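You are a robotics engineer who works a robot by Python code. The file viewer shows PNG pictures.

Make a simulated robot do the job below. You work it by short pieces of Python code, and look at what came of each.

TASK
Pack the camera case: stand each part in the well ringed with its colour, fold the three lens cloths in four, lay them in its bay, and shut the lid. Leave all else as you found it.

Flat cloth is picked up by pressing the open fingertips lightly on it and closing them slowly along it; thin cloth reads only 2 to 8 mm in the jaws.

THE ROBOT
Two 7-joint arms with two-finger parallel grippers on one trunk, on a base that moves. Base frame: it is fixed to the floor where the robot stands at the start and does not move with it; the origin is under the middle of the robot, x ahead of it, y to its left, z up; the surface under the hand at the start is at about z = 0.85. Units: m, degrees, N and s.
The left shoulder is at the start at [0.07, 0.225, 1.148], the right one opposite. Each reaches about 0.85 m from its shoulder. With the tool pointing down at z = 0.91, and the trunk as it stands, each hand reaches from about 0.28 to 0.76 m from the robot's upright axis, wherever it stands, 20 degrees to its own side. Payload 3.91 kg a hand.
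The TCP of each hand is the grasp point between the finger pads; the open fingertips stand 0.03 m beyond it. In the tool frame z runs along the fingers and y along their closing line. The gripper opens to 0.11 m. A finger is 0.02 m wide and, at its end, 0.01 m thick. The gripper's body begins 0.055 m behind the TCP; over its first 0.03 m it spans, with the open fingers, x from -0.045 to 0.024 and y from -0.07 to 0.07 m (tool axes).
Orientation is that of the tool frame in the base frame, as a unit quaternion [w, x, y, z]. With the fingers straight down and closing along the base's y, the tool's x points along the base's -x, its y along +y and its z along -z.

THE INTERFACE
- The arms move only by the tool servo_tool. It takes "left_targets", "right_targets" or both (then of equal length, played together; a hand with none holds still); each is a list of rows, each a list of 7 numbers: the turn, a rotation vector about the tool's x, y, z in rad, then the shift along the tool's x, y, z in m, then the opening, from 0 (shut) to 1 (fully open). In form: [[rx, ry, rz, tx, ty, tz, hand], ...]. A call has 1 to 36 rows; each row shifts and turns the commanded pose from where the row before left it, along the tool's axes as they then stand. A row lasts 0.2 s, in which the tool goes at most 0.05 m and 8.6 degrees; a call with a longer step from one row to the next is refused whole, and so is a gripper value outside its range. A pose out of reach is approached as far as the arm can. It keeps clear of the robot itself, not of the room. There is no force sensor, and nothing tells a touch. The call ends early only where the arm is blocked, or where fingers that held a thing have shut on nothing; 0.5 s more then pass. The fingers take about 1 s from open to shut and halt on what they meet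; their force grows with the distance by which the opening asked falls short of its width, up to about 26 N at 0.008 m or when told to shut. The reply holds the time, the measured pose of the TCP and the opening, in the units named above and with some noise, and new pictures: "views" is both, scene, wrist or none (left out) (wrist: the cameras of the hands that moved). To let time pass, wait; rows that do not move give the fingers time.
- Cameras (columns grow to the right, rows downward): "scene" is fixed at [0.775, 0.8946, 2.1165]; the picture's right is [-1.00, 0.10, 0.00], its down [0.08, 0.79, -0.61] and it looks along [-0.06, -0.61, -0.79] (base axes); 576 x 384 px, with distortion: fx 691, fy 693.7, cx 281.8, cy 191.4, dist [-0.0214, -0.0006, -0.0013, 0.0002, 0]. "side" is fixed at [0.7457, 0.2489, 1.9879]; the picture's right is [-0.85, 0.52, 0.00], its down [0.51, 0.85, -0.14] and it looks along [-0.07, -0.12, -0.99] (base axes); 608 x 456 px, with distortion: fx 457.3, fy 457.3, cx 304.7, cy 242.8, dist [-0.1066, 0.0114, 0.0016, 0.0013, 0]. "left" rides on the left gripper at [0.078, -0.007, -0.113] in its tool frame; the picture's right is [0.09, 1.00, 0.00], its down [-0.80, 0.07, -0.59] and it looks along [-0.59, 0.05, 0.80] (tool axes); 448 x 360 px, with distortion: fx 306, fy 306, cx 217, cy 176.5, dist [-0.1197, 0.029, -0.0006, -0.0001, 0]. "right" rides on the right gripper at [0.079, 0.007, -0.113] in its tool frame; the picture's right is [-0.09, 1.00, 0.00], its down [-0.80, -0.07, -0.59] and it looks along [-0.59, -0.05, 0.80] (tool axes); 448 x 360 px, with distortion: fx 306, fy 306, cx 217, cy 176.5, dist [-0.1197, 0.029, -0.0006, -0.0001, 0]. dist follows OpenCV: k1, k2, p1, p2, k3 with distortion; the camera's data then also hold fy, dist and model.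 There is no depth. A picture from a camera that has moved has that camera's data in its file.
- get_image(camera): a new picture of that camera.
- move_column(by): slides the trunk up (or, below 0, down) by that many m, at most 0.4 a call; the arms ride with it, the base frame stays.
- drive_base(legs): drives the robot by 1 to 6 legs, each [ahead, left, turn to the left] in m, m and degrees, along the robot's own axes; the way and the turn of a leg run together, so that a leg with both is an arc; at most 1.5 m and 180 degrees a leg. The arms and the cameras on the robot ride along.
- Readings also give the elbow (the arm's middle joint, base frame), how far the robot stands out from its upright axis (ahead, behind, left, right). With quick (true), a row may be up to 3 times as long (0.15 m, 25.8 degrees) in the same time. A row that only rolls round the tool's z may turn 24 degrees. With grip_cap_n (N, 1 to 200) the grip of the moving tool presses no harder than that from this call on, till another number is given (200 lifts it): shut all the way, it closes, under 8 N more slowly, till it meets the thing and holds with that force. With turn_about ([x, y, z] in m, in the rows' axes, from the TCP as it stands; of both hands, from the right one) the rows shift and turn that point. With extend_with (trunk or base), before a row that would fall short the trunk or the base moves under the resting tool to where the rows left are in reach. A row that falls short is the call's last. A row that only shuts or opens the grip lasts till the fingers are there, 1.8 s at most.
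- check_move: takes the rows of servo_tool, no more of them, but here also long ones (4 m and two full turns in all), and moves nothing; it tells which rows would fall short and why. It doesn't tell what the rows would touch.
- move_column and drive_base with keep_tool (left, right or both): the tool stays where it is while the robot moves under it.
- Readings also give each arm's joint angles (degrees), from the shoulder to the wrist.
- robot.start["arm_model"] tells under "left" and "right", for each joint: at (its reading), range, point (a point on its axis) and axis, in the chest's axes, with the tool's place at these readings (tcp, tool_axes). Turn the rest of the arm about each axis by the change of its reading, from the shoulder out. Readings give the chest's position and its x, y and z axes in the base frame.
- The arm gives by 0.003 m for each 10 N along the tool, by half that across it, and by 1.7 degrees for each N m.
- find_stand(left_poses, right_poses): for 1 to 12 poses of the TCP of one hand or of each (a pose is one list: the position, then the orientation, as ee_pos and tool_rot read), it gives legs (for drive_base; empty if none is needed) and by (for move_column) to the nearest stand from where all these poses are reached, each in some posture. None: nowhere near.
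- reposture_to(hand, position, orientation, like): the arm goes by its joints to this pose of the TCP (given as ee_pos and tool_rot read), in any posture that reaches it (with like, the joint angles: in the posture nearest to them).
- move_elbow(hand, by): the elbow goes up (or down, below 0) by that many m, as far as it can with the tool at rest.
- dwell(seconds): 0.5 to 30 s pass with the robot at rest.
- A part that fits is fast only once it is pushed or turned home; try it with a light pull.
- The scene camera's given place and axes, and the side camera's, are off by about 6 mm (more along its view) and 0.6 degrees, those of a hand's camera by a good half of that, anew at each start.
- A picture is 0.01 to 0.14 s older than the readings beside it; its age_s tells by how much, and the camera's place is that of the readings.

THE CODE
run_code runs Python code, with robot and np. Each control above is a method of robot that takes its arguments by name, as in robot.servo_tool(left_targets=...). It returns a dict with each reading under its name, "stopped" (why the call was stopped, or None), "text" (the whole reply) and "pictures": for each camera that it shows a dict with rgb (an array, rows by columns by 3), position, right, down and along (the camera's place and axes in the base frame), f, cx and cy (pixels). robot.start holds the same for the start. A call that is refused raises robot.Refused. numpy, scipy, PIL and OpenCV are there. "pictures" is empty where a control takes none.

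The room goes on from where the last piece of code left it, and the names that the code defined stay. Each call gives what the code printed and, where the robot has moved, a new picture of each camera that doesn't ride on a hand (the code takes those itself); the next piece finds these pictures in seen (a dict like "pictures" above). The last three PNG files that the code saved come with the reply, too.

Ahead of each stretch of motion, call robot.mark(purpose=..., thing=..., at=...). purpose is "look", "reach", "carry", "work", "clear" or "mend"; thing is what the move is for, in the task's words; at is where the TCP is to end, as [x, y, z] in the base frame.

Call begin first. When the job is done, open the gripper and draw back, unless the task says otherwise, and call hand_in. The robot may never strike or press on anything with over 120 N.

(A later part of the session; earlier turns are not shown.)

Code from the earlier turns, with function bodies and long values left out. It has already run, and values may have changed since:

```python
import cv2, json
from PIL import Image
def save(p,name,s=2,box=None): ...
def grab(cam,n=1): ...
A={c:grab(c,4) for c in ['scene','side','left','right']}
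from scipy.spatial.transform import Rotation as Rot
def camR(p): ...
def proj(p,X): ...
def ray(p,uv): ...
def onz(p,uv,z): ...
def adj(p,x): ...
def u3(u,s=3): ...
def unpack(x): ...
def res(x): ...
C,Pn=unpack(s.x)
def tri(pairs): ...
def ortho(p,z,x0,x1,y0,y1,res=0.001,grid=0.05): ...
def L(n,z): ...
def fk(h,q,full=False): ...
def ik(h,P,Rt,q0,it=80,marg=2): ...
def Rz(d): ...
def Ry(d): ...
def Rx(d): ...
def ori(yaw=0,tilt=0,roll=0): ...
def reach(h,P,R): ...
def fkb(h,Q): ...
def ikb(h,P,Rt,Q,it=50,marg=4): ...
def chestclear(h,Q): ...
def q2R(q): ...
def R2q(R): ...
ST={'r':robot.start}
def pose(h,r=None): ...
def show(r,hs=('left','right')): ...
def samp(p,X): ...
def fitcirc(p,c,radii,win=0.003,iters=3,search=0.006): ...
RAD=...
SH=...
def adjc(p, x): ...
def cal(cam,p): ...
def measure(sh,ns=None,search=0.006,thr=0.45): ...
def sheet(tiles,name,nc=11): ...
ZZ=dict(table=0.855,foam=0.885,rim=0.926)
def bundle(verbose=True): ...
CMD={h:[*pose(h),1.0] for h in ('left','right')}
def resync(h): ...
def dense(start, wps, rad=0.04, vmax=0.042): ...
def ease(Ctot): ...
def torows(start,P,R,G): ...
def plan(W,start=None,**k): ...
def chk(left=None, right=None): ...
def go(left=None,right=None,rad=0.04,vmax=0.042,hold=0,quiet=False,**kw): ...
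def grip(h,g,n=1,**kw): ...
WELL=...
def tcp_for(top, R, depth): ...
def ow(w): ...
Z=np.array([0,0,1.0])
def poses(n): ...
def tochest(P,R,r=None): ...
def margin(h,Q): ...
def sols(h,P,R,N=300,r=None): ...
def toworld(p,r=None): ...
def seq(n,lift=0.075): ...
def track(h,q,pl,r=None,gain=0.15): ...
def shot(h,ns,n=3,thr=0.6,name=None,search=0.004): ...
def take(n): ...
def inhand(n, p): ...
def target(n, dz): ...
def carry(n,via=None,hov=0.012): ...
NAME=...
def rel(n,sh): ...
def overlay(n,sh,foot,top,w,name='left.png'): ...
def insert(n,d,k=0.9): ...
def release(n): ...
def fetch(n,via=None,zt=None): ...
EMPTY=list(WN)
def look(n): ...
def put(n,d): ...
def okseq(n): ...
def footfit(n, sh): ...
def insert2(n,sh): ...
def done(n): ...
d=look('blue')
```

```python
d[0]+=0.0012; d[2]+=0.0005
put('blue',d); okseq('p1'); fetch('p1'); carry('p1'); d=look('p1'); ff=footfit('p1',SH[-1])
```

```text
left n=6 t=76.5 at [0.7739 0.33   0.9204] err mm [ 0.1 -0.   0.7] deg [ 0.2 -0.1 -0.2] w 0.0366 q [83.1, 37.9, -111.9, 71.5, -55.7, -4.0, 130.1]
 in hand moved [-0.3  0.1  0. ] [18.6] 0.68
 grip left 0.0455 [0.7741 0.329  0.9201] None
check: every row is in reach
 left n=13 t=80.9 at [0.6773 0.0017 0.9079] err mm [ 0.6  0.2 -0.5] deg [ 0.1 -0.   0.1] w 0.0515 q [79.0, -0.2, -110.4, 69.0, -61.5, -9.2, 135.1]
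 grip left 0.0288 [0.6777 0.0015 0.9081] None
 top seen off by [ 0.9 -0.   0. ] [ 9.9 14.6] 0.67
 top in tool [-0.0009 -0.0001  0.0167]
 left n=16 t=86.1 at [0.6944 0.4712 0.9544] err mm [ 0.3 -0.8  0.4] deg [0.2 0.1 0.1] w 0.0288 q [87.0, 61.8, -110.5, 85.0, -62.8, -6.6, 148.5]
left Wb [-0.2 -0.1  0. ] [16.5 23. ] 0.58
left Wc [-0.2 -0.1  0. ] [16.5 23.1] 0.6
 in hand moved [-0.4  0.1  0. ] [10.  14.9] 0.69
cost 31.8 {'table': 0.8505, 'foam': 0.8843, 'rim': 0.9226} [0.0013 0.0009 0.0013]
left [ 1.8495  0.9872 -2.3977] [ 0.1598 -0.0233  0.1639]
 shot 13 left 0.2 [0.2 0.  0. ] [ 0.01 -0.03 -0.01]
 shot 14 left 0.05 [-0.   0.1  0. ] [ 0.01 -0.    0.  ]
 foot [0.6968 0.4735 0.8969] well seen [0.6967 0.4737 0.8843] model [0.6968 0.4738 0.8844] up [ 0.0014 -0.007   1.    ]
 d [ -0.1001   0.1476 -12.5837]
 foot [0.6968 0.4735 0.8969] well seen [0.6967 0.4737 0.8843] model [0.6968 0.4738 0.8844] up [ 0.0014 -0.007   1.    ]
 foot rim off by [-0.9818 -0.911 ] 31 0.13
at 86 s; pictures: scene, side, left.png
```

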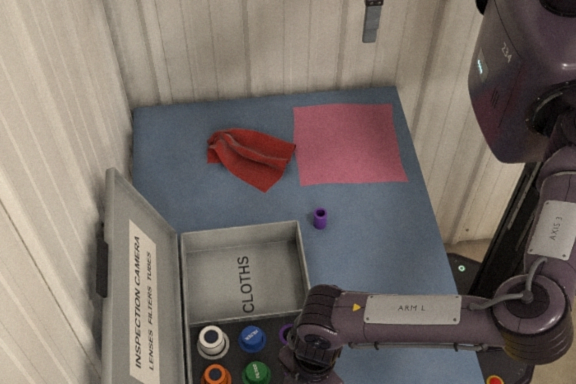

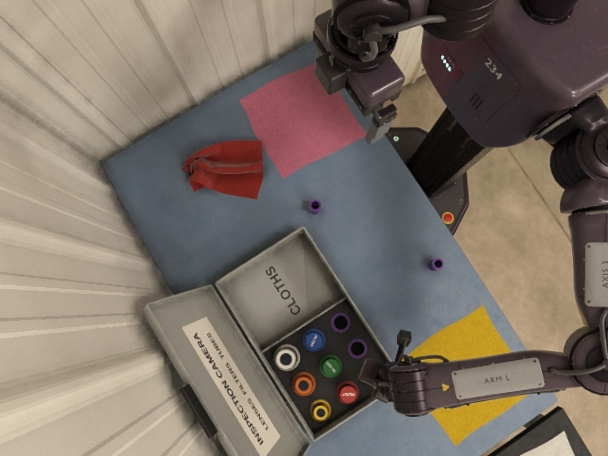

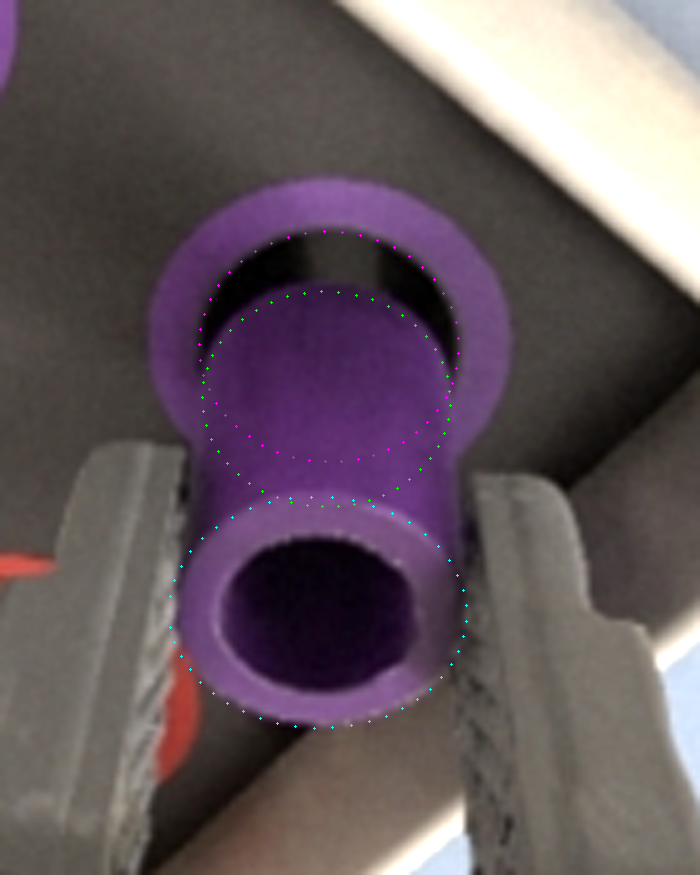

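```python
d[0]+=0.0008; d[1]+=0.0007; d[2]+=0.0005
put('p1',d); okseq('p2'); fetch('p2'); carry('p2'); d=look('p2'); ff=footfit('p2',SH[-1])
```

```text
left n=6 t=87.7 at [0.6948 0.4727 0.9201] err mm [ 0.  -0.1  0.2] deg [0.2 0.1 0. ] w 0.0288 q [82.5, 59.6, -110.9, 81.2, -58.1, -6.8, 147.3]
 in hand moved [-0.4  0.1  0. ] [10.  14.9] 0.78
 grip left 0.0368 [0.6948 0.4723 0.9198] None
check: every row is in reach
 left n=15 t=92.4 at [0.6046 0.0547 0.9084] err mm [ 1.  -0.8 -0. ] deg [-0.  -0.1 -0. ] w 0.0517 q [78.9, 13.1, -110.7, 93.2, -62.5, -18.8, 143.4]
 grip left 0.0285 [0.6047 0.0555 0.9088] None
 top seen off by [0.4 0.1 0. ] [ 9.9 14.6] 0.67
 top in tool [-0.0002 -0.0002  0.0173]
 left n=14 t=97.6 at [0.697  0.4004 0.9553] err mm [ 0.5 -0.4  0.6] deg [-0.   0.2  0.1] w 0.0285 q [86.6, 58.3, -109.8, 90.6, -61.0, -6.9, 126.9]
left Wa [ 0.2 -0.7  0. ] [16.6 23. ] 0.93
left Wb [ 0.2 -0.5  0. ] [16.5 23.1] 0.62
 in hand moved [-0.2  0.1  0. ] [ 9.9 14.9] 0.6
cost 32.3 {'table': 0.8506, 'foam': 0.8845, 'rim': 0.9227} [0.0013 0.0009 0.0013]
left [ 1.8801  0.9685 -2.4355] [ 0.1601 -0.0169  0.1684]
 shot 14 left 0.04 [-0.   0.1  0. ] [0.01 0.   0.  ]
 shot 15 left 0.05 [ 0.3 -0.1  0.1] [-0.   -0.04 -0.01]
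 foot [0.6995 0.4004 0.8972] well seen [0.6992 0.4003 0.8845] model [0.699  0.4007 0.8845] up [ 0.0026 -0.0004  1.    ]
 d [ -0.3389  -0.1258 -12.7039]
 foot [0.6995 0.4004 0.8972] well seen [0.6992 0.4003 0.8845] model [0.699  0.4007 0.8845] up [ 0.0026 -0.0004  1.    ]
 foot rim off by [-1.1559 -0.1194] 31 0.07
at 98 s; pictures: scene, side, left.png
```

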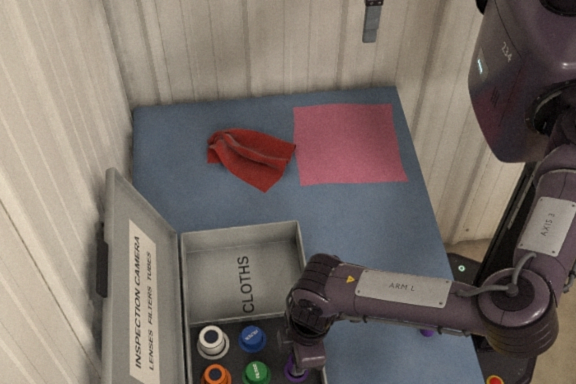

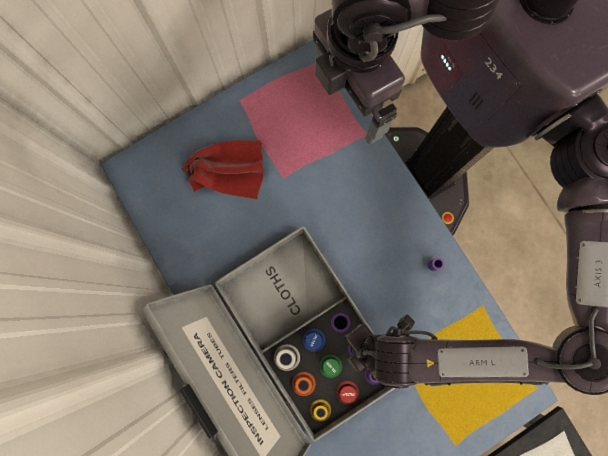

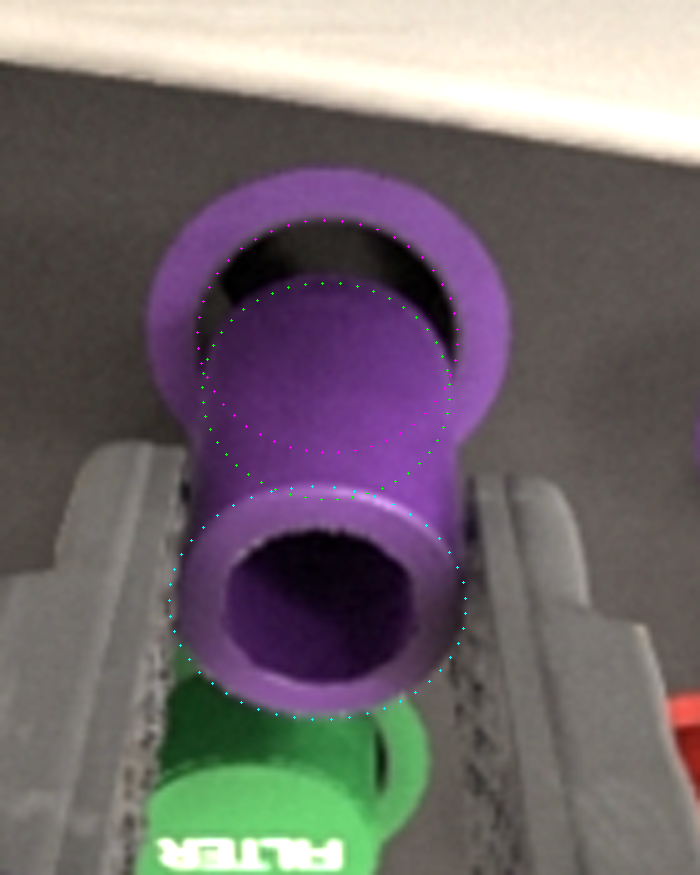

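```python
d[0]+=0.001; d[2]+=0.0005
put('p2',d); okseq('p3'); fetch('p3',zt=0.968)
n='p3'; a=CMD['left'][0]; b,R1=target(n,0.012); zt=a[2]+(ZZ['rim']+0.022-ZZ['table'])
robot.mark(purpose='carry',thing=NAME[n],at=target(n,-0.022)[0].tolist())
go(left=[(a+[0.005,0,0.035],None,None,0.03),(np.r_[0.57,b[1],zt],ori(0,0),None),(np.r_[b[:2],zt],R1,None),(b,R1,None,0.025)],rad=0.035)
d=look('p3'); ff=footfit('p3',SH[-1])
```

```text
left n=6 t=99.3 at [0.6977 0.4004 0.9211] err mm [ 0.6 -0.3  0.6] deg [-0.   0.2  0.1] w 0.0285 q [83.8, 55.8, -112.5, 87.1, -55.9, -7.0, 126.2]
 in hand moved [-0.2  0.2  0. ] [ 9.9 14.9] 0.72
 grip left 0.0366 [0.6977 0.4    0.9207] None
check: every row is in reach
 left n=11 t=102.7 at [0.4258 0.3295 0.9087] err mm [-0.3 -1.   0.9] deg [-0.  -0.1  0.2] w 0.0506 q [76.2, 75.6, -122.4, 131.7, -54.5, -31.5, 127.2]
 grip left 0.0288 [0.4265 0.3296 0.9086] None
 top seen off by [-0.5 -0.9  0. ] [ 9.9 14.6] 0.63
 top in tool [ 0.0009 -0.0001  0.0168]
 left n=11 t=106.5 at [0.7021 0.3272 0.9541] err mm [-0.1 -0.8 -0.3] deg [-0.   0.1  0.2] w 0.0288 q [86.0, 44.6, -108.5, 84.1, -68.5, -0.8, 135.0]
left Wa [-0.6 -0.2  0. ] [16.3 22.9] 0.6
 in hand moved [-0.2  0.   0. ] [10.  14.9] 0.67
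cost 32.6 {'table': 0.8507, 'foam': 0.8845, 'rim': 0.9227} [0.0013 0.0009 0.0013]
left [ 1.8958  1.0151 -2.5068] [ 0.1545 -0.0144  0.1609]
 shot 15 left 0.05 [ 0.3 -0.1  0.1] [-0.01 -0.04 -0.01]
 shot 16 left 0.21 [0.  0.2 0.1] [ 0.03 -0.01 -0.  ]
 foot [0.7011 0.3273 0.8962] well seen [0.7006 0.3276 0.8845] model [0.7012 0.3278 0.8845] up [-0.0001 -0.0058  1.    ]
 d [ -0.5397   0.2476 -11.7107]
 foot [0.7011 0.3273 0.8962] well seen [0.7006 0.3276 0.8845] model [0.7012 0.3278 0.8845] up [-0.0001 -0.0058  1.    ]
 foot rim off by [-0.8789 -0.1247] 29 0.06
at 106 s; pictures: scene, side, left.png
```

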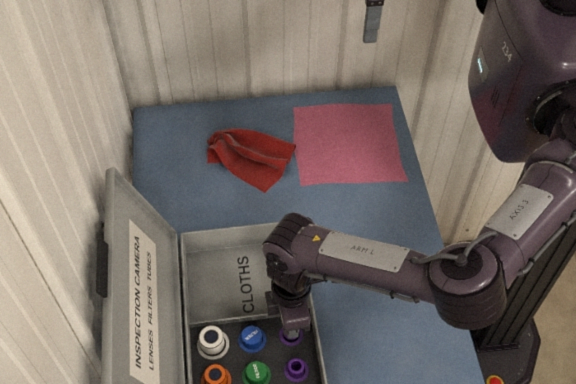

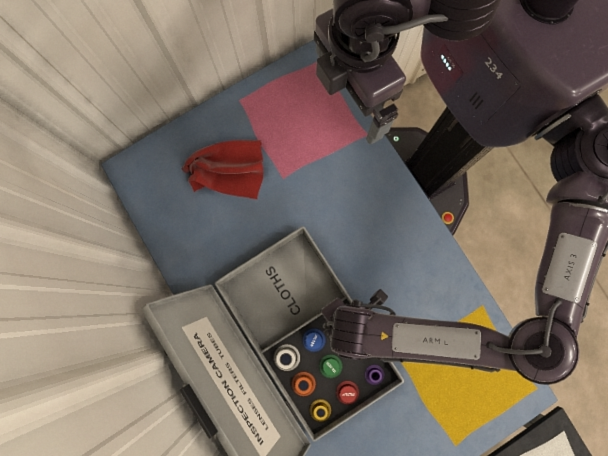

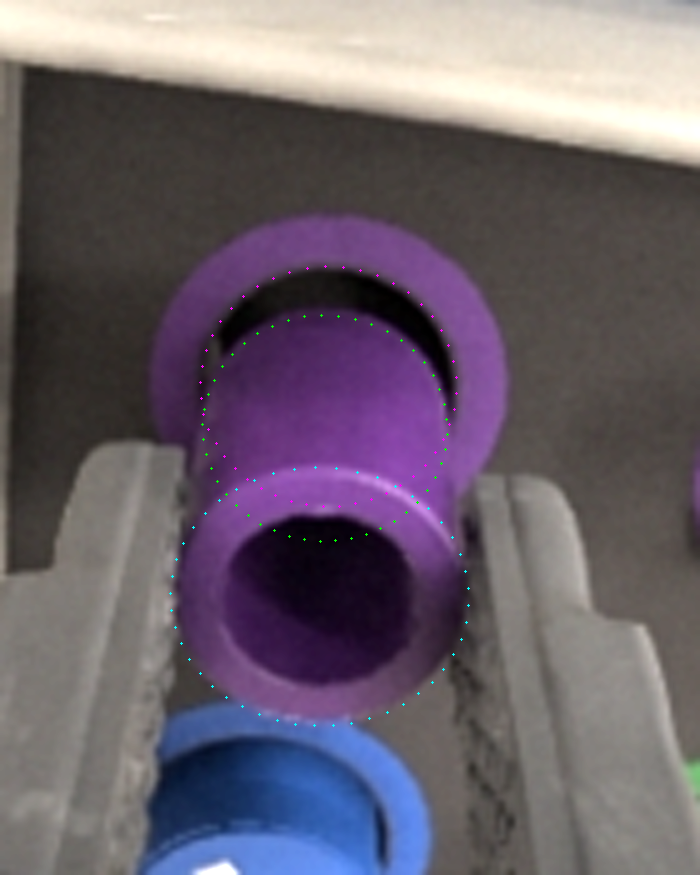

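```python
d[0]+=0.0008; d[2]+=0.0003
put('p3',d)
S1={c:cal(c,grab(c,6)) for c in ('scene','side','right')}
bx=(0.58,0.90,-0.32,0.02)
Image.fromarray(np.hstack([ortho(S1['side'],0.855,*bx,0.0004,0.05),ortho(S1['scene'],0.855,*bx,0.0004,0.05)])).save('o.png')
Image.fromarray(np.hstack([ortho(S1['right'],0.855,*bx,0.0004,0.05),ortho(cal('right',A['right']),0.855,*bx,0.0004,0.05)])).save('o2.png')
for n in ['pA','pB','pC','pD','yA','yB','yC','yD','t1','t2','t3','rC','rD']: print(n,Pn[n])
```

```text
left n=6 t=108.2 at [0.7009 0.3279 0.9203] err mm [-1.5 -0.3 -0.7] deg [0.1 0.7 0. ] w 0.0283 q [83.3, 42.3, -111.0, 80.2, -64.5, -0.5, 133.8]
 in hand moved [-2.3  0.3  0. ] [10.3 15.5] 0.47
 grip left 0.0373 [0.7035 0.3275 0.9217] None
pA [ 0.3755 -0.2886  0.8506]
pB [ 0.3853 -0.0427  0.8505]
pC [ 0.6355 -0.0549  0.8508]
pD [ 0.6251 -0.3015  0.851 ]
yA [0.3734 0.4808 0.8507]
yB [0.3653 0.7266 0.8507]
yC [0.6156 0.7329 0.8509]
yD [0.6243 0.4843 0.8507]
t1 [ 0.3523 -0.3505  0.8504]
t2 [ 1.0264 -0.3461  0.8503]
t3 [0.3374 0.7789 0.8507]
rC [ 0.7192 -0.0439  0.8508]
rD [ 0.8486 -0.1455  0.8478]
at 109 s; pictures: scene, side, o.png, o2.png
```

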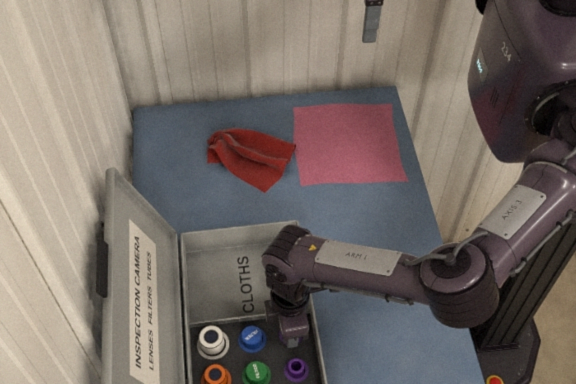

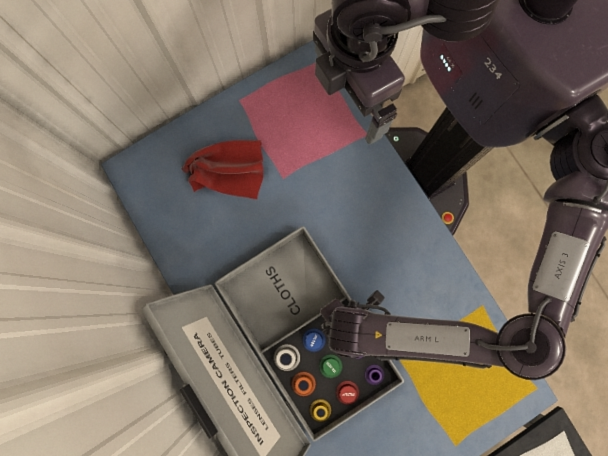

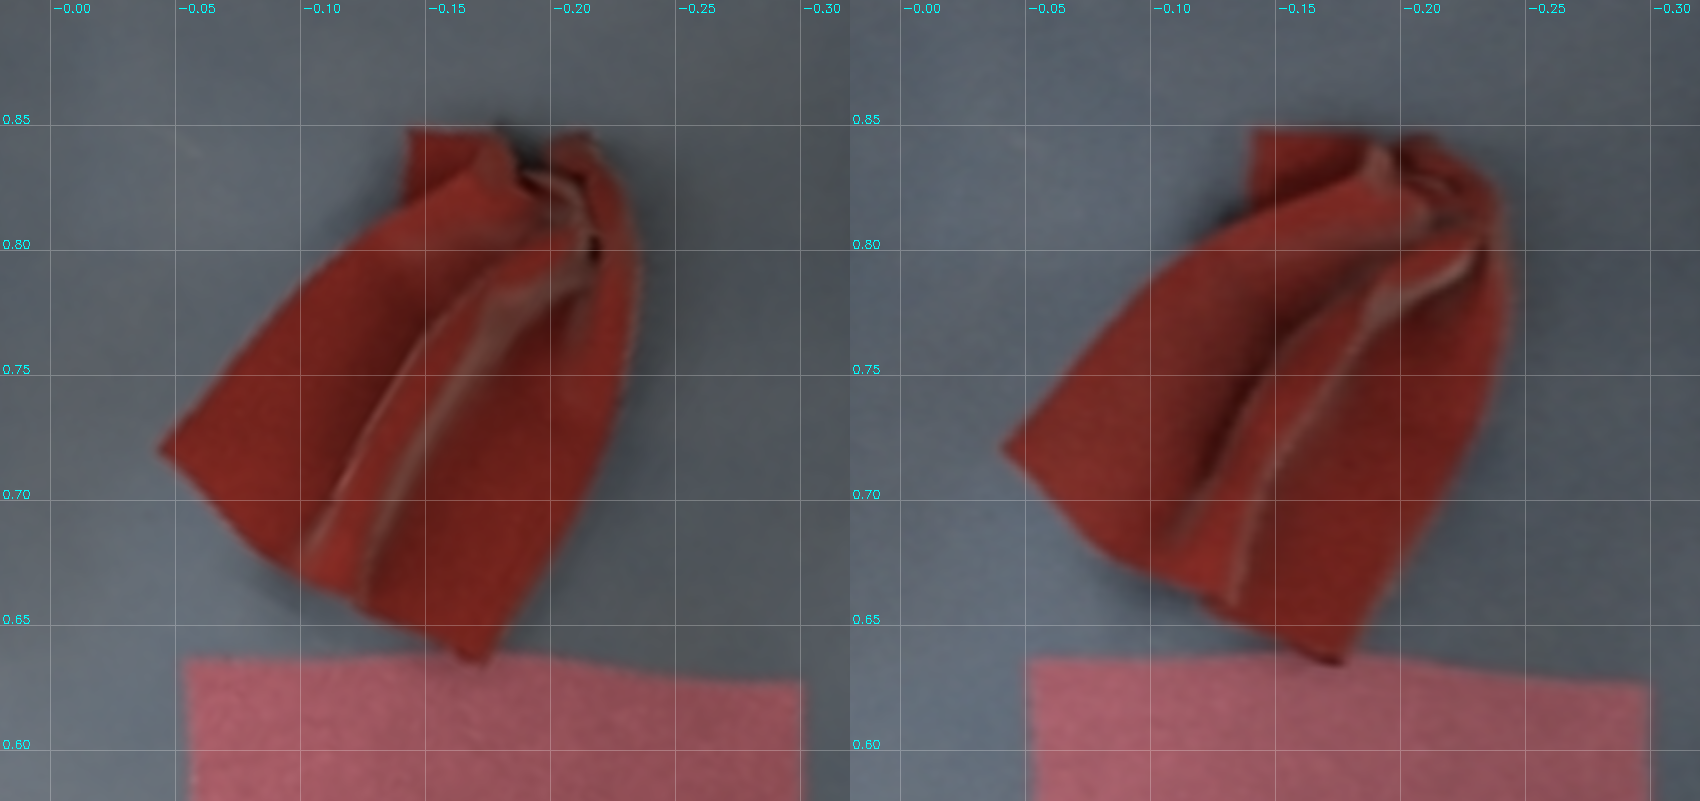

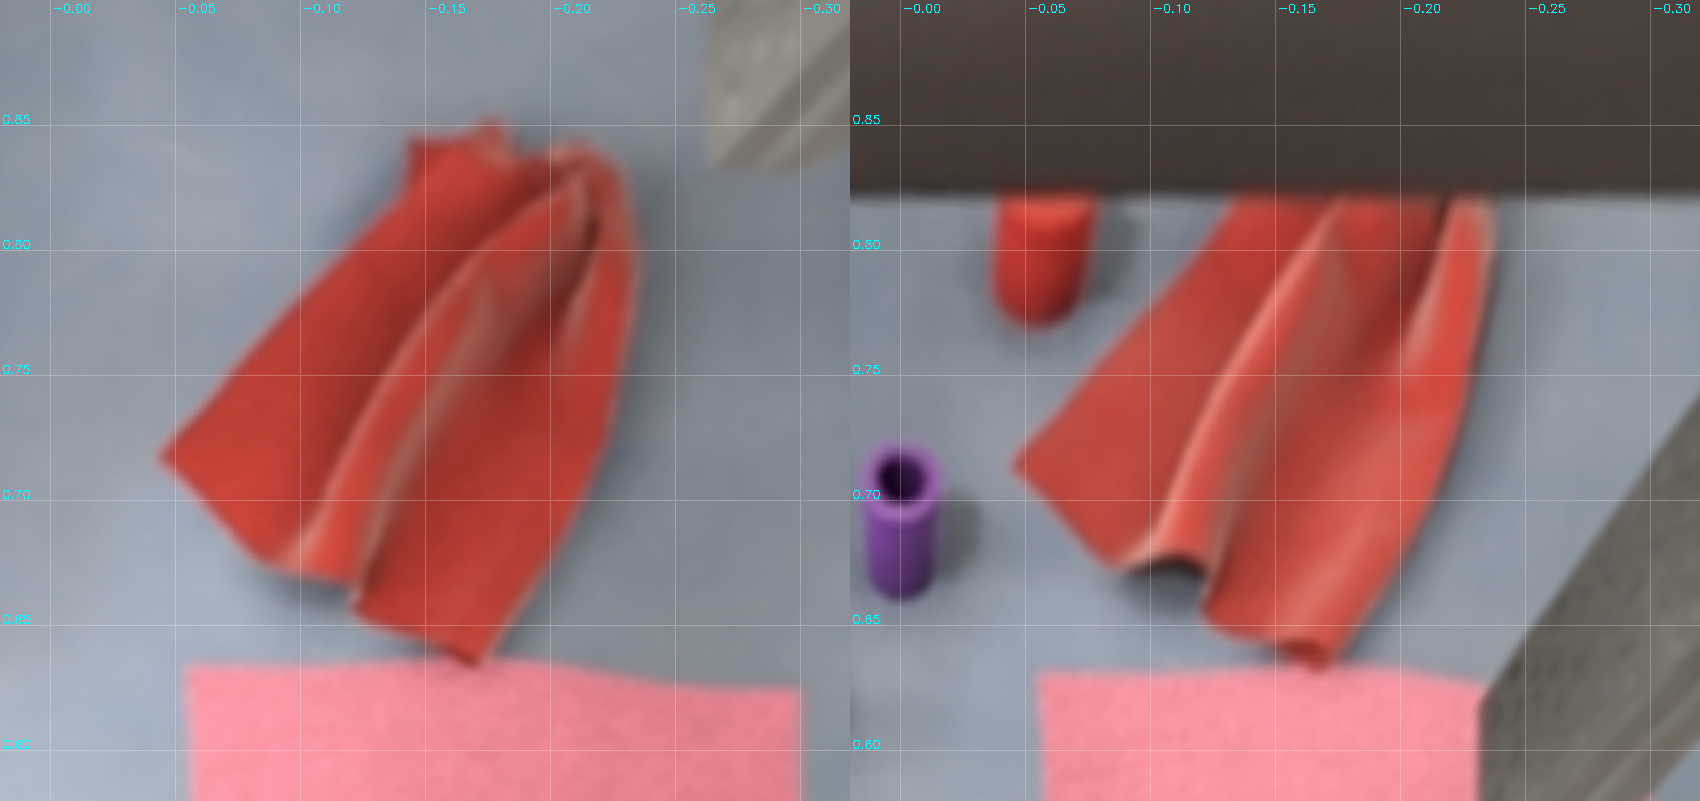

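```python
p=grab('left',3); q=dict(p); q['rgb']=np.clip(p['rgb']*1.4,0,255).astype(np.uint8); save(q,'left.png',5,(110,20,330,210))
save(S1['scene'],'sc.png',8,(250,300,340,384))
r=robot.get_image(camera='left'); print(r.keys())
```

```text
dict_keys(['stopped', 'text', 'taken', 'pictures'])
at 109 s; pictures: left.png, sc.png
```

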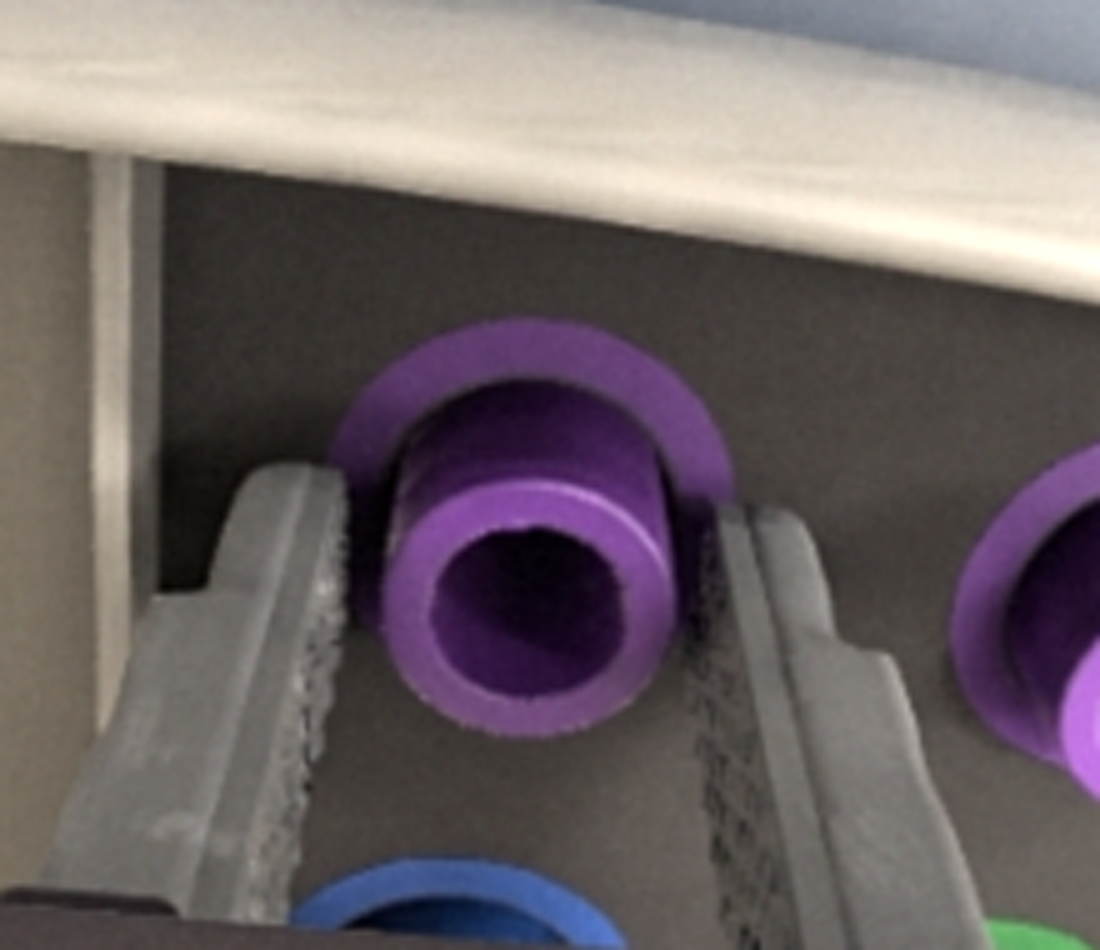

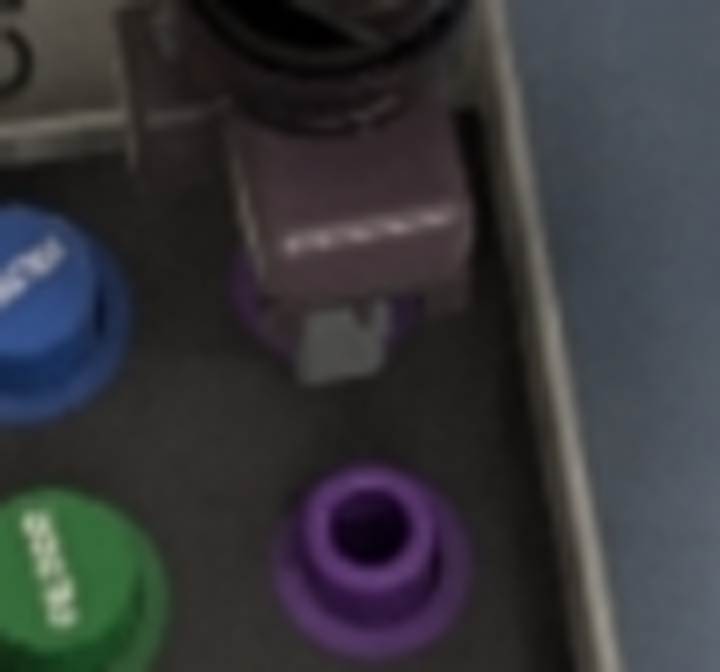

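```python
p=cal('left',p)
for z in (0.9025,0.906):
    f=fitcirc(p,np.r_[Pn['Wa'][:2],z],RAD['p3'],search=0.003,win=0.002); print(z,f['c'],f['r'],f['inl'])
# the right wall: where it meets the floor, and the table's edge
sd=S1['side']; print('wall foot',onz(cal('side',A['side']),u3([(1120,320),(1200,270),(1270,232)]),0.0))
print('wall foot scene',onz(S1['scene'],[(445,247),(470,243)],0.0))
TZ=0.8502
for t in (0,6,12):
    R=ori(-48,t); tip=np.array([0.7092,-0.0688,TZ]); a=tip-R[:,2]*0.03
    print(t); chk([(CMD['left'][0]+Z*0.055,None,None),(a+Z*0.09,R,0.4),(a,R,0.4),(a+[-0.05,0.055,0.03],R,0.4)])
```

```text
0.9025 [0.7021 0.3283 0.9025] [0.01  0.015] 0.8888888888888888
0.906 [0.7001 0.3279 0.906 ] [0.0097 0.0146] 0.875
wall foot [[ 0.0188 -0.3668  0.    ]
 [-0.1344 -0.3739  0.    ]
 [-0.2663 -0.3725  0.    ]]
wall foot scene [[ 0.0536 -0.3632  0.    ]
 [-0.0412 -0.3704  0.    ]]
0
check: left hand would fall short: row 2, 3 (row 2: the arm would meet the robot's body; short by 0.02 m and 3.0 degrees; another posture of the arm reaches the last pose; with extend_with the robot looks for a place from which the rows are in reach)
6
check: left hand would fall short: row 3 (row 3: the arm would meet the robot's body; short by 0.031 m and 0.0 degrees; another posture of the arm reaches the last pose; with extend_with the robot looks for a place from which the rows are in reach)
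12
check: every row is in reach
at 109 s; pictures: scene, side
```

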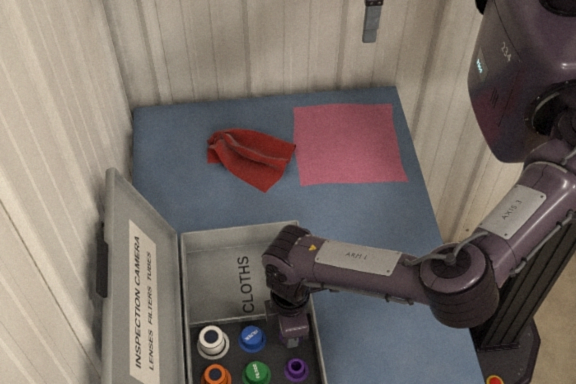

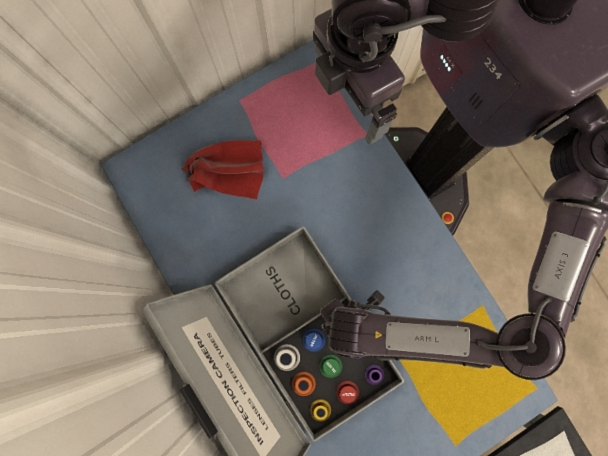

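```python
def simarm(h,wps,q=None,r=None,start=None,gain=0.03,pr=True):
    r=r or ST['r']; q=q if q is not None else r[h+'_joint angles']
    pl=plan({h:wps},start=start or CMD,vmax=0.02)[h]; o=track(h,q,pl,r,gain); p,R,pts,_=fkb(h,o[:,:7]); W=toworld(pts.reshape(-1,3),r).reshape(pts.shape)
    if pr: print(h,'err',o[:,7].max().round(4),'margin',margin(h,o[:,:7]).min(0).round(),'elbow y',W[:,3,1].min().round(3),W[:,3,1].max().round(3),'wrist y',W[:,4,1].min().round(3),'chest',chestclear(h,o[:,:7]).min().round(3),'end',o[-1,:7].round(),'elbow',W[-1,3])
    return o,W
resync('right')
for yw in (90,132):
    R=ori(yw,0); a=np.array([0.79,-0.15,0.88])
    o,W=simarm('right',[(a+Z*0.1,R,0.4),(a,R,0.4)]); o,W=simarm('right',[(a+Z*0.1,R,0.4),(a,R,0.4),([0.72,-0.1,1.15],ori(90),0.4),([0.68,-0.05,1.17],ori(90),0.4)])
    print(np.c_[o[::5,:7].round(),W[::5,3]])
    chk(right=[(a+Z*0.1,R,0.4),(a,R,0.4),([0.72,-0.1,1.15],ori(90),0.4),([0.68,-0.05,1.17],ori(90),0.4)])
```

```text
right err 0.0 margin [ 2. 23.  1. 44.  1. 35. 21.] elbow y -0.242 -0.147 wrist y -0.13 chest 0.147 end [  87.   10. -146.   51.  -40.   29.   56.] elbow [ 0.5538 -0.2087  1.317 ]
right err 0.0 margin [ 2. 23.  1. 44.  1. 35. 21.] elbow y -0.271 -0.147 wrist y -0.13 chest 0.147 end [ 128.   22. -125.   98.  -66.   31.   72.] elbow [ 0.4898 -0.2629  1.5117]
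[[ 168.       -0.     -125.       84.      -83.       80.      150.        0.334    -0.1475    1.6375]
 [ 155.       12.     -121.       96.      -73.       62.      148.        0.3914   -0.2108    1.6127]
 [ 147.       16.     -127.      100.      -64.       50.      134.        0.4279   -0.2349    1.5852]
 [ 138.       17.     -136.       99.      -56.       41.      116.        0.463    -0.2418    1.5532]
 [ 127.       16.     -144.       92.      -48.       35.       96.        0.4988   -0.2382    1.5116]
 [ 113.       16.     -146.       78.      -45.       31.       73.        0.5325   -0.2371    1.4462]
 [  97.       13.     -146.       61.      -42.       30.       57.        0.5521   -0.2239    1.367 ]
 [ 100.       16.     -142.       69.      -46.       26.       58.        0.5475   -0.2371    1.3838]
 [ 113.       21.     -137.       83.      -54.       26.       61.        0.5251   -0.2606    1.4466]
 [ 125.       23.     -132.       91.      -63.       31.       63.        0.4969   -0.2708    1.4959]]
check: every row is in reach
right err 0.0 margin [ 2. 23.  1. 43.  1. 35. 22.] elbow y -0.237 -0.147 wrist y -0.13 chest 0.146 end [  87.   10. -146.   51.  -40.   29.   14.] elbow [ 0.5538 -0.2087  1.317 ]
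right err 0.0 margin [ 2. 23.  1. 43.  1. 35. 22.] elbow y -0.285 -0.148 wrist y -0.13 chest 0.146 end [ 122.   25. -117.   97.  -74.   27.   69.] elbow [ 0.5005 -0.2749  1.4868]
[[ 168.       -0.     -125.       84.      -83.       80.      150.        0.3336   -0.1475    1.6376]
 [ 156.       12.     -122.       96.      -71.       62.      141.        0.3867   -0.2091    1.6153]
 [ 149.       15.     -130.      101.      -60.       51.      120.        0.4211   -0.2299    1.5913]
 [ 140.       15.     -139.       99.      -51.       42.       96.        0.4566   -0.2325    1.5625]
 [ 129.       15.     -146.       92.      -45.       36.       68.        0.4971   -0.2324    1.5164]
 [ 113.       16.     -146.       77.      -45.       31.       35.        0.5328   -0.2371    1.4454]
 [  97.       13.     -146.       61.      -42.       30.       15.        0.5522   -0.2236    1.3659]
 [  99.       17.     -139.       68.      -48.       24.       25.        0.547    -0.2421    1.3771]
 [ 110.       24.     -131.       81.      -60.       23.       41.        0.5265   -0.2717    1.4301]
 [ 119.       27.     -123.       89.      -72.       26.       59.        0.5044   -0.2847    1.471 ]]
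check: every row is in reach
at 109 s; pictures: scene, side
```

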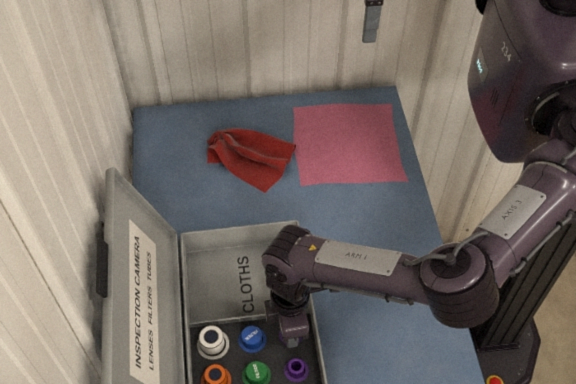

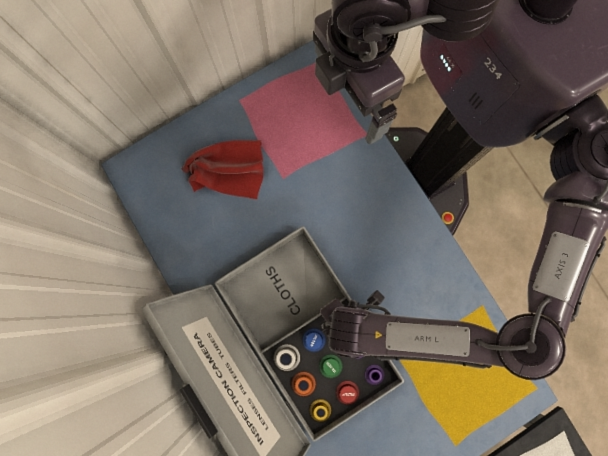

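```python
def tipc(xy,R,z=None):
    # TCP for which the lowest edge of the fingertips is at height z
    z=TZ if z is None else z
    return np.r_[xy,z+0.01*abs(R[2,0])]-R[:,2]*0.03
R=ori(-48,12); a=tipc([0.7092,-0.0688],R)
robot.mark(purpose='reach',thing='red lens cloth',at=a.tolist())
P=CMD['left'][0]
go(left=[(np.r_[P[:2],0.978],None,None,0.03),(np.r_[a[:2]+[0,0.03],0.975],R,ow(0.044)),(a+Z*0.035,R,None,0.03)])
p=cal('left',grab('left',3)); save(p,'left.png',2.5)
im=ortho(p,0.852,0.62,0.86,-0.24,0.0,0.0003,0.02); Image.fromarray(im).save('o.png')
```

```text
left n=14 t=112.5 at [ 0.7063 -0.066   0.9169] err mm [ 1.3 -1.8  0.3] deg [0.  0.2 0.1] w 0.0432 q [79.9, -11.4, -113.7, 53.7, -55.5, 0.2, 110.7]
at 113 s; pictures: scene, side, left.png, o.png
```

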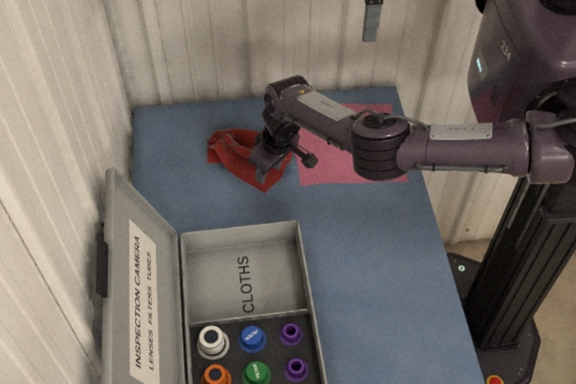

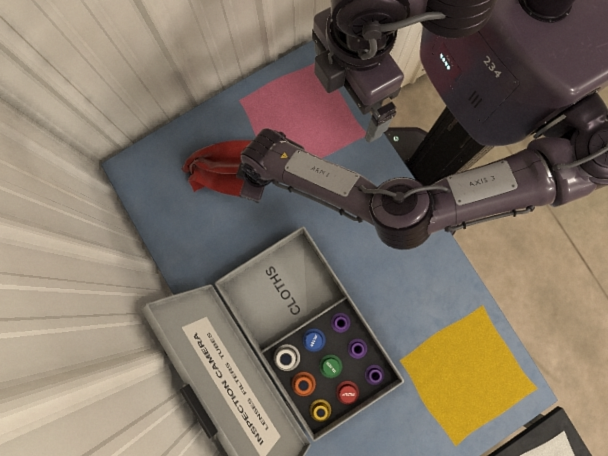

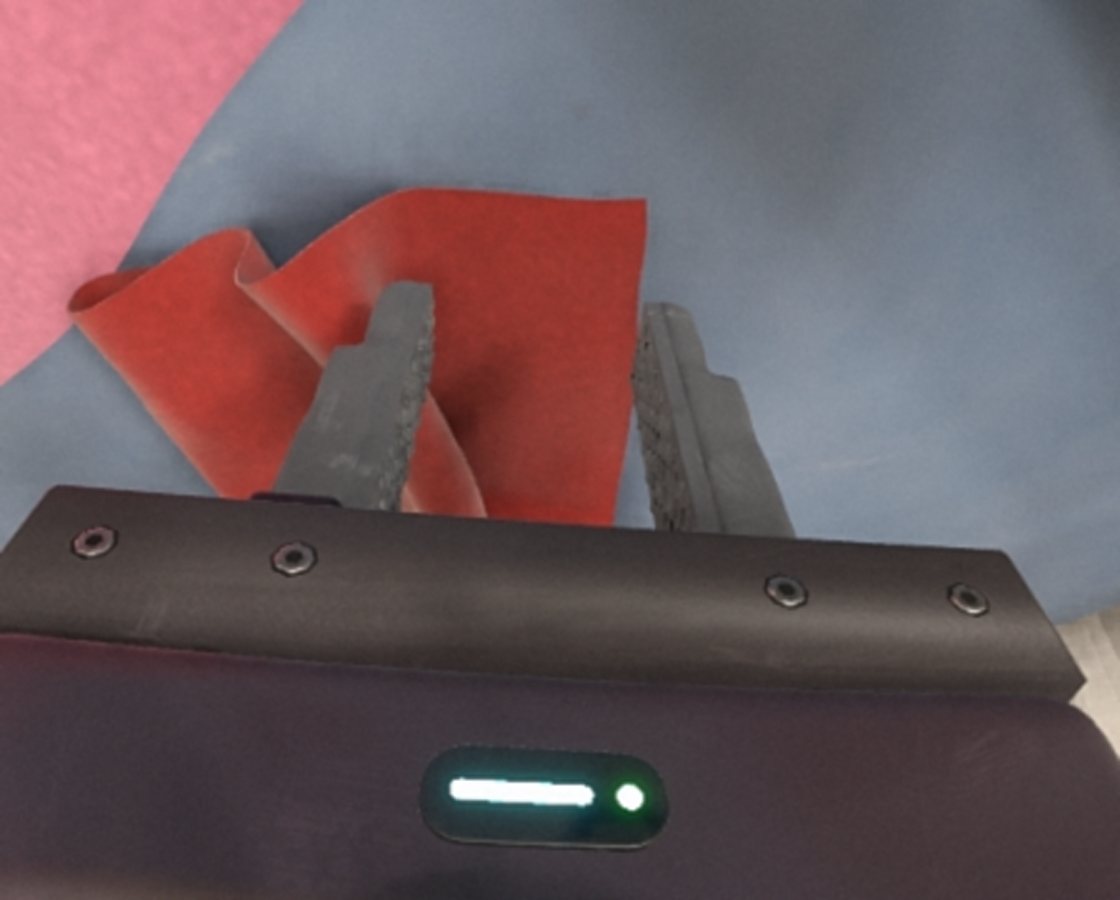

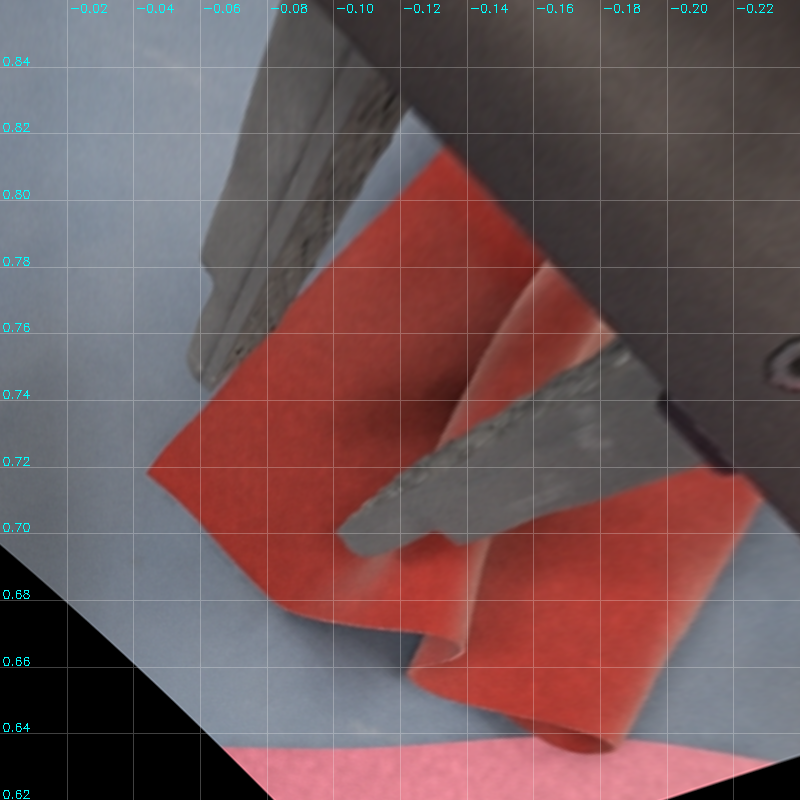

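```python
a=tipc([0.7115,-0.0715],R,TZ-0.0003)
r=chk([(a,R,None)]); assert 'every' in r['text']
robot.mark(purpose='reach',thing='red lens cloth',at=a.tolist())
go(left=[(a+Z*0.008,R,None,0.012),(a,R,None,0.004)],rad=0.003)
p0=grab('left',2)
def pinch(hs,step=0.006):
    hs=[hs] if isinstance(hs,str) else hs
    w0=max(CMD[h][2] for h in hs)*0.11; n=int(np.ceil(w0/step))
    rows={h+'_targets':[[0,0,0,0,0,0,float(g)] for g in np.linspace(CMD[h][2],0,n+1)[1:]] for h in hs}
    r=robot.servo_tool(**rows,views='none'); ST['r']=r
    for h in hs: CMD[h][2]=0.0; print(' pinch',h,'w',r[h+'_grip_width'],'err',np.round((pose(h)[0]-CMD[h][0])*1000,1),'t',r['t'],r['stopped'])
    return r
pinch('left')
p1=grab('left',2)
def side_by(ps,name,s=3,box=(100,0,340,220),gain=1.0):
    Image.fromarray(np.hstack([cv2.resize(np.clip(p['rgb'][box[1]:box[3],box[0]:box[2]]*gain,0,255).astype(np.uint8),None,fx=s,fy=s,interpolation=cv2.INTER_CUBIC) for p in ps])).save(name)
side_by([p0,p1],'left.png')
```

```text
check: every row is in reach
 left n=6 t=114.1 at [ 0.7093 -0.0693  0.8827] err mm [ 2.  -2.4  1.4] deg [0.  0.2 0.1] w 0.0432 q [75.1, -14.9, -116.1, 45.2, -52.7, 1.1, 107.3]
 pinch left w 0.0018 err [ 2.1 -2.3  1.5] t 117.5 None
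at 118 s; pictures: scene, side, left.png
```

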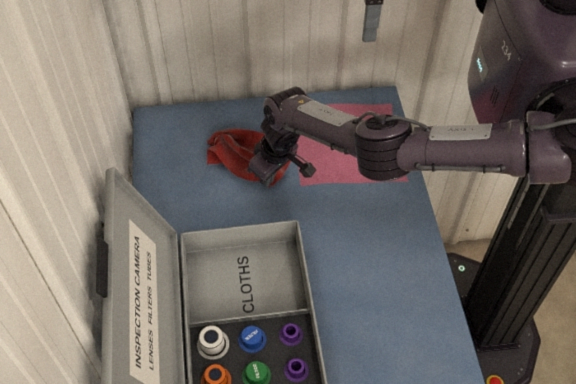

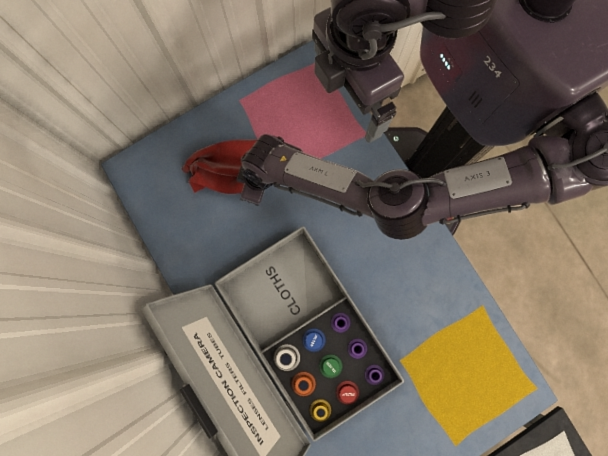

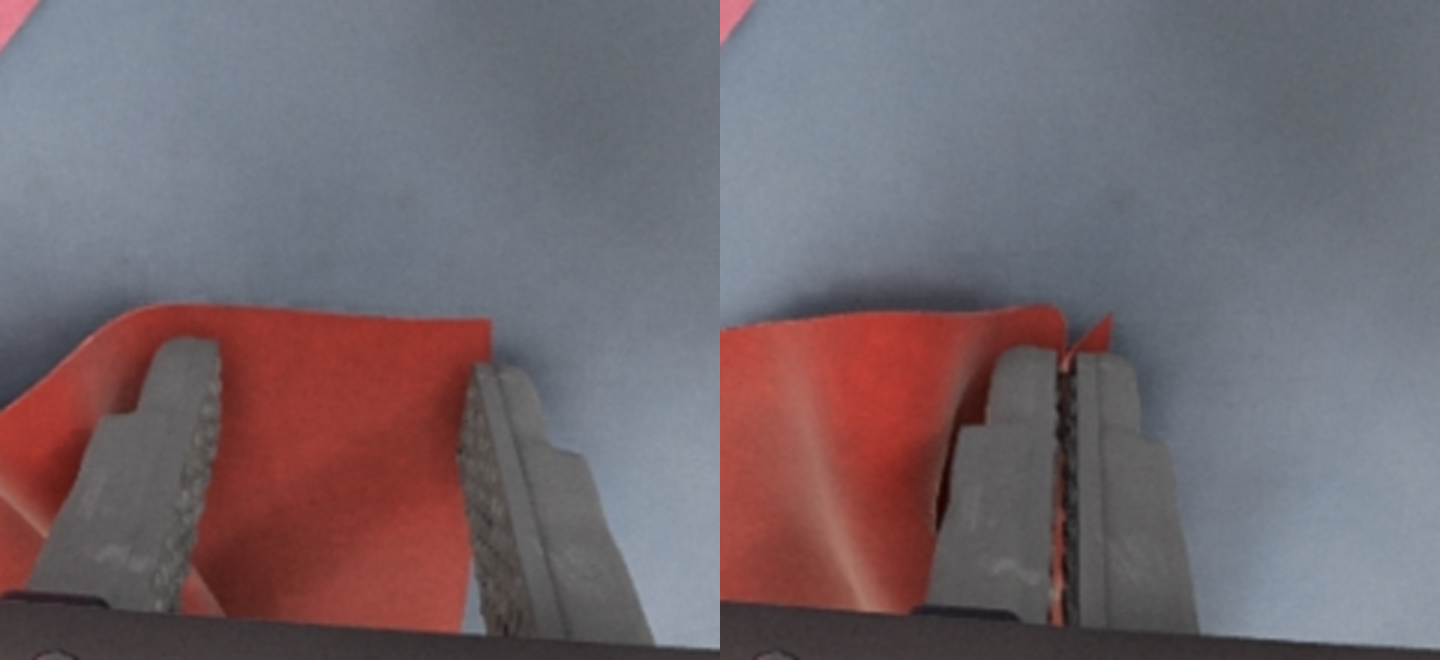

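```python
CMD['left'][0][:2]+=[0.0015,-0.0018]
P=CMD['left'][0]; R2=ori(-55,8); b=np.array([0.705,0.025,0.945])
robot.mark(purpose='work',thing='red lens cloth',at=b.tolist())
go(left=[(P+[0,0.015,0.035],None,None,0.02),(b,R2,None,0.022)])
def views(bx,name='o.png',z=0.853,res=0.0005,cs=('side','scene'),n=4,grid=0.05):
    S={c:cal(c,grab(c,n)) for c in cs}
    Image.fromarray(np.hstack([ortho(S[c],z,*bx,res,grid) for c in cs])).save(name); return S
S=views((0.55,0.92,-0.30,0.08),cs=('side','scene','right'),res=0.0006); save(grab('left',2),'left.png',2)
```

```text
left n=7 t=119.8 at [0.7051 0.0261 0.9448] err mm [ 0.1  1.1 -0.2] deg [-0.1  0.   0.3] w 0.0018 q [86.2, 4.5, -112.9, 71.5, -58.8, 1.4, 104.1]
at 120 s; pictures: scene, side, o.png, left.png
```

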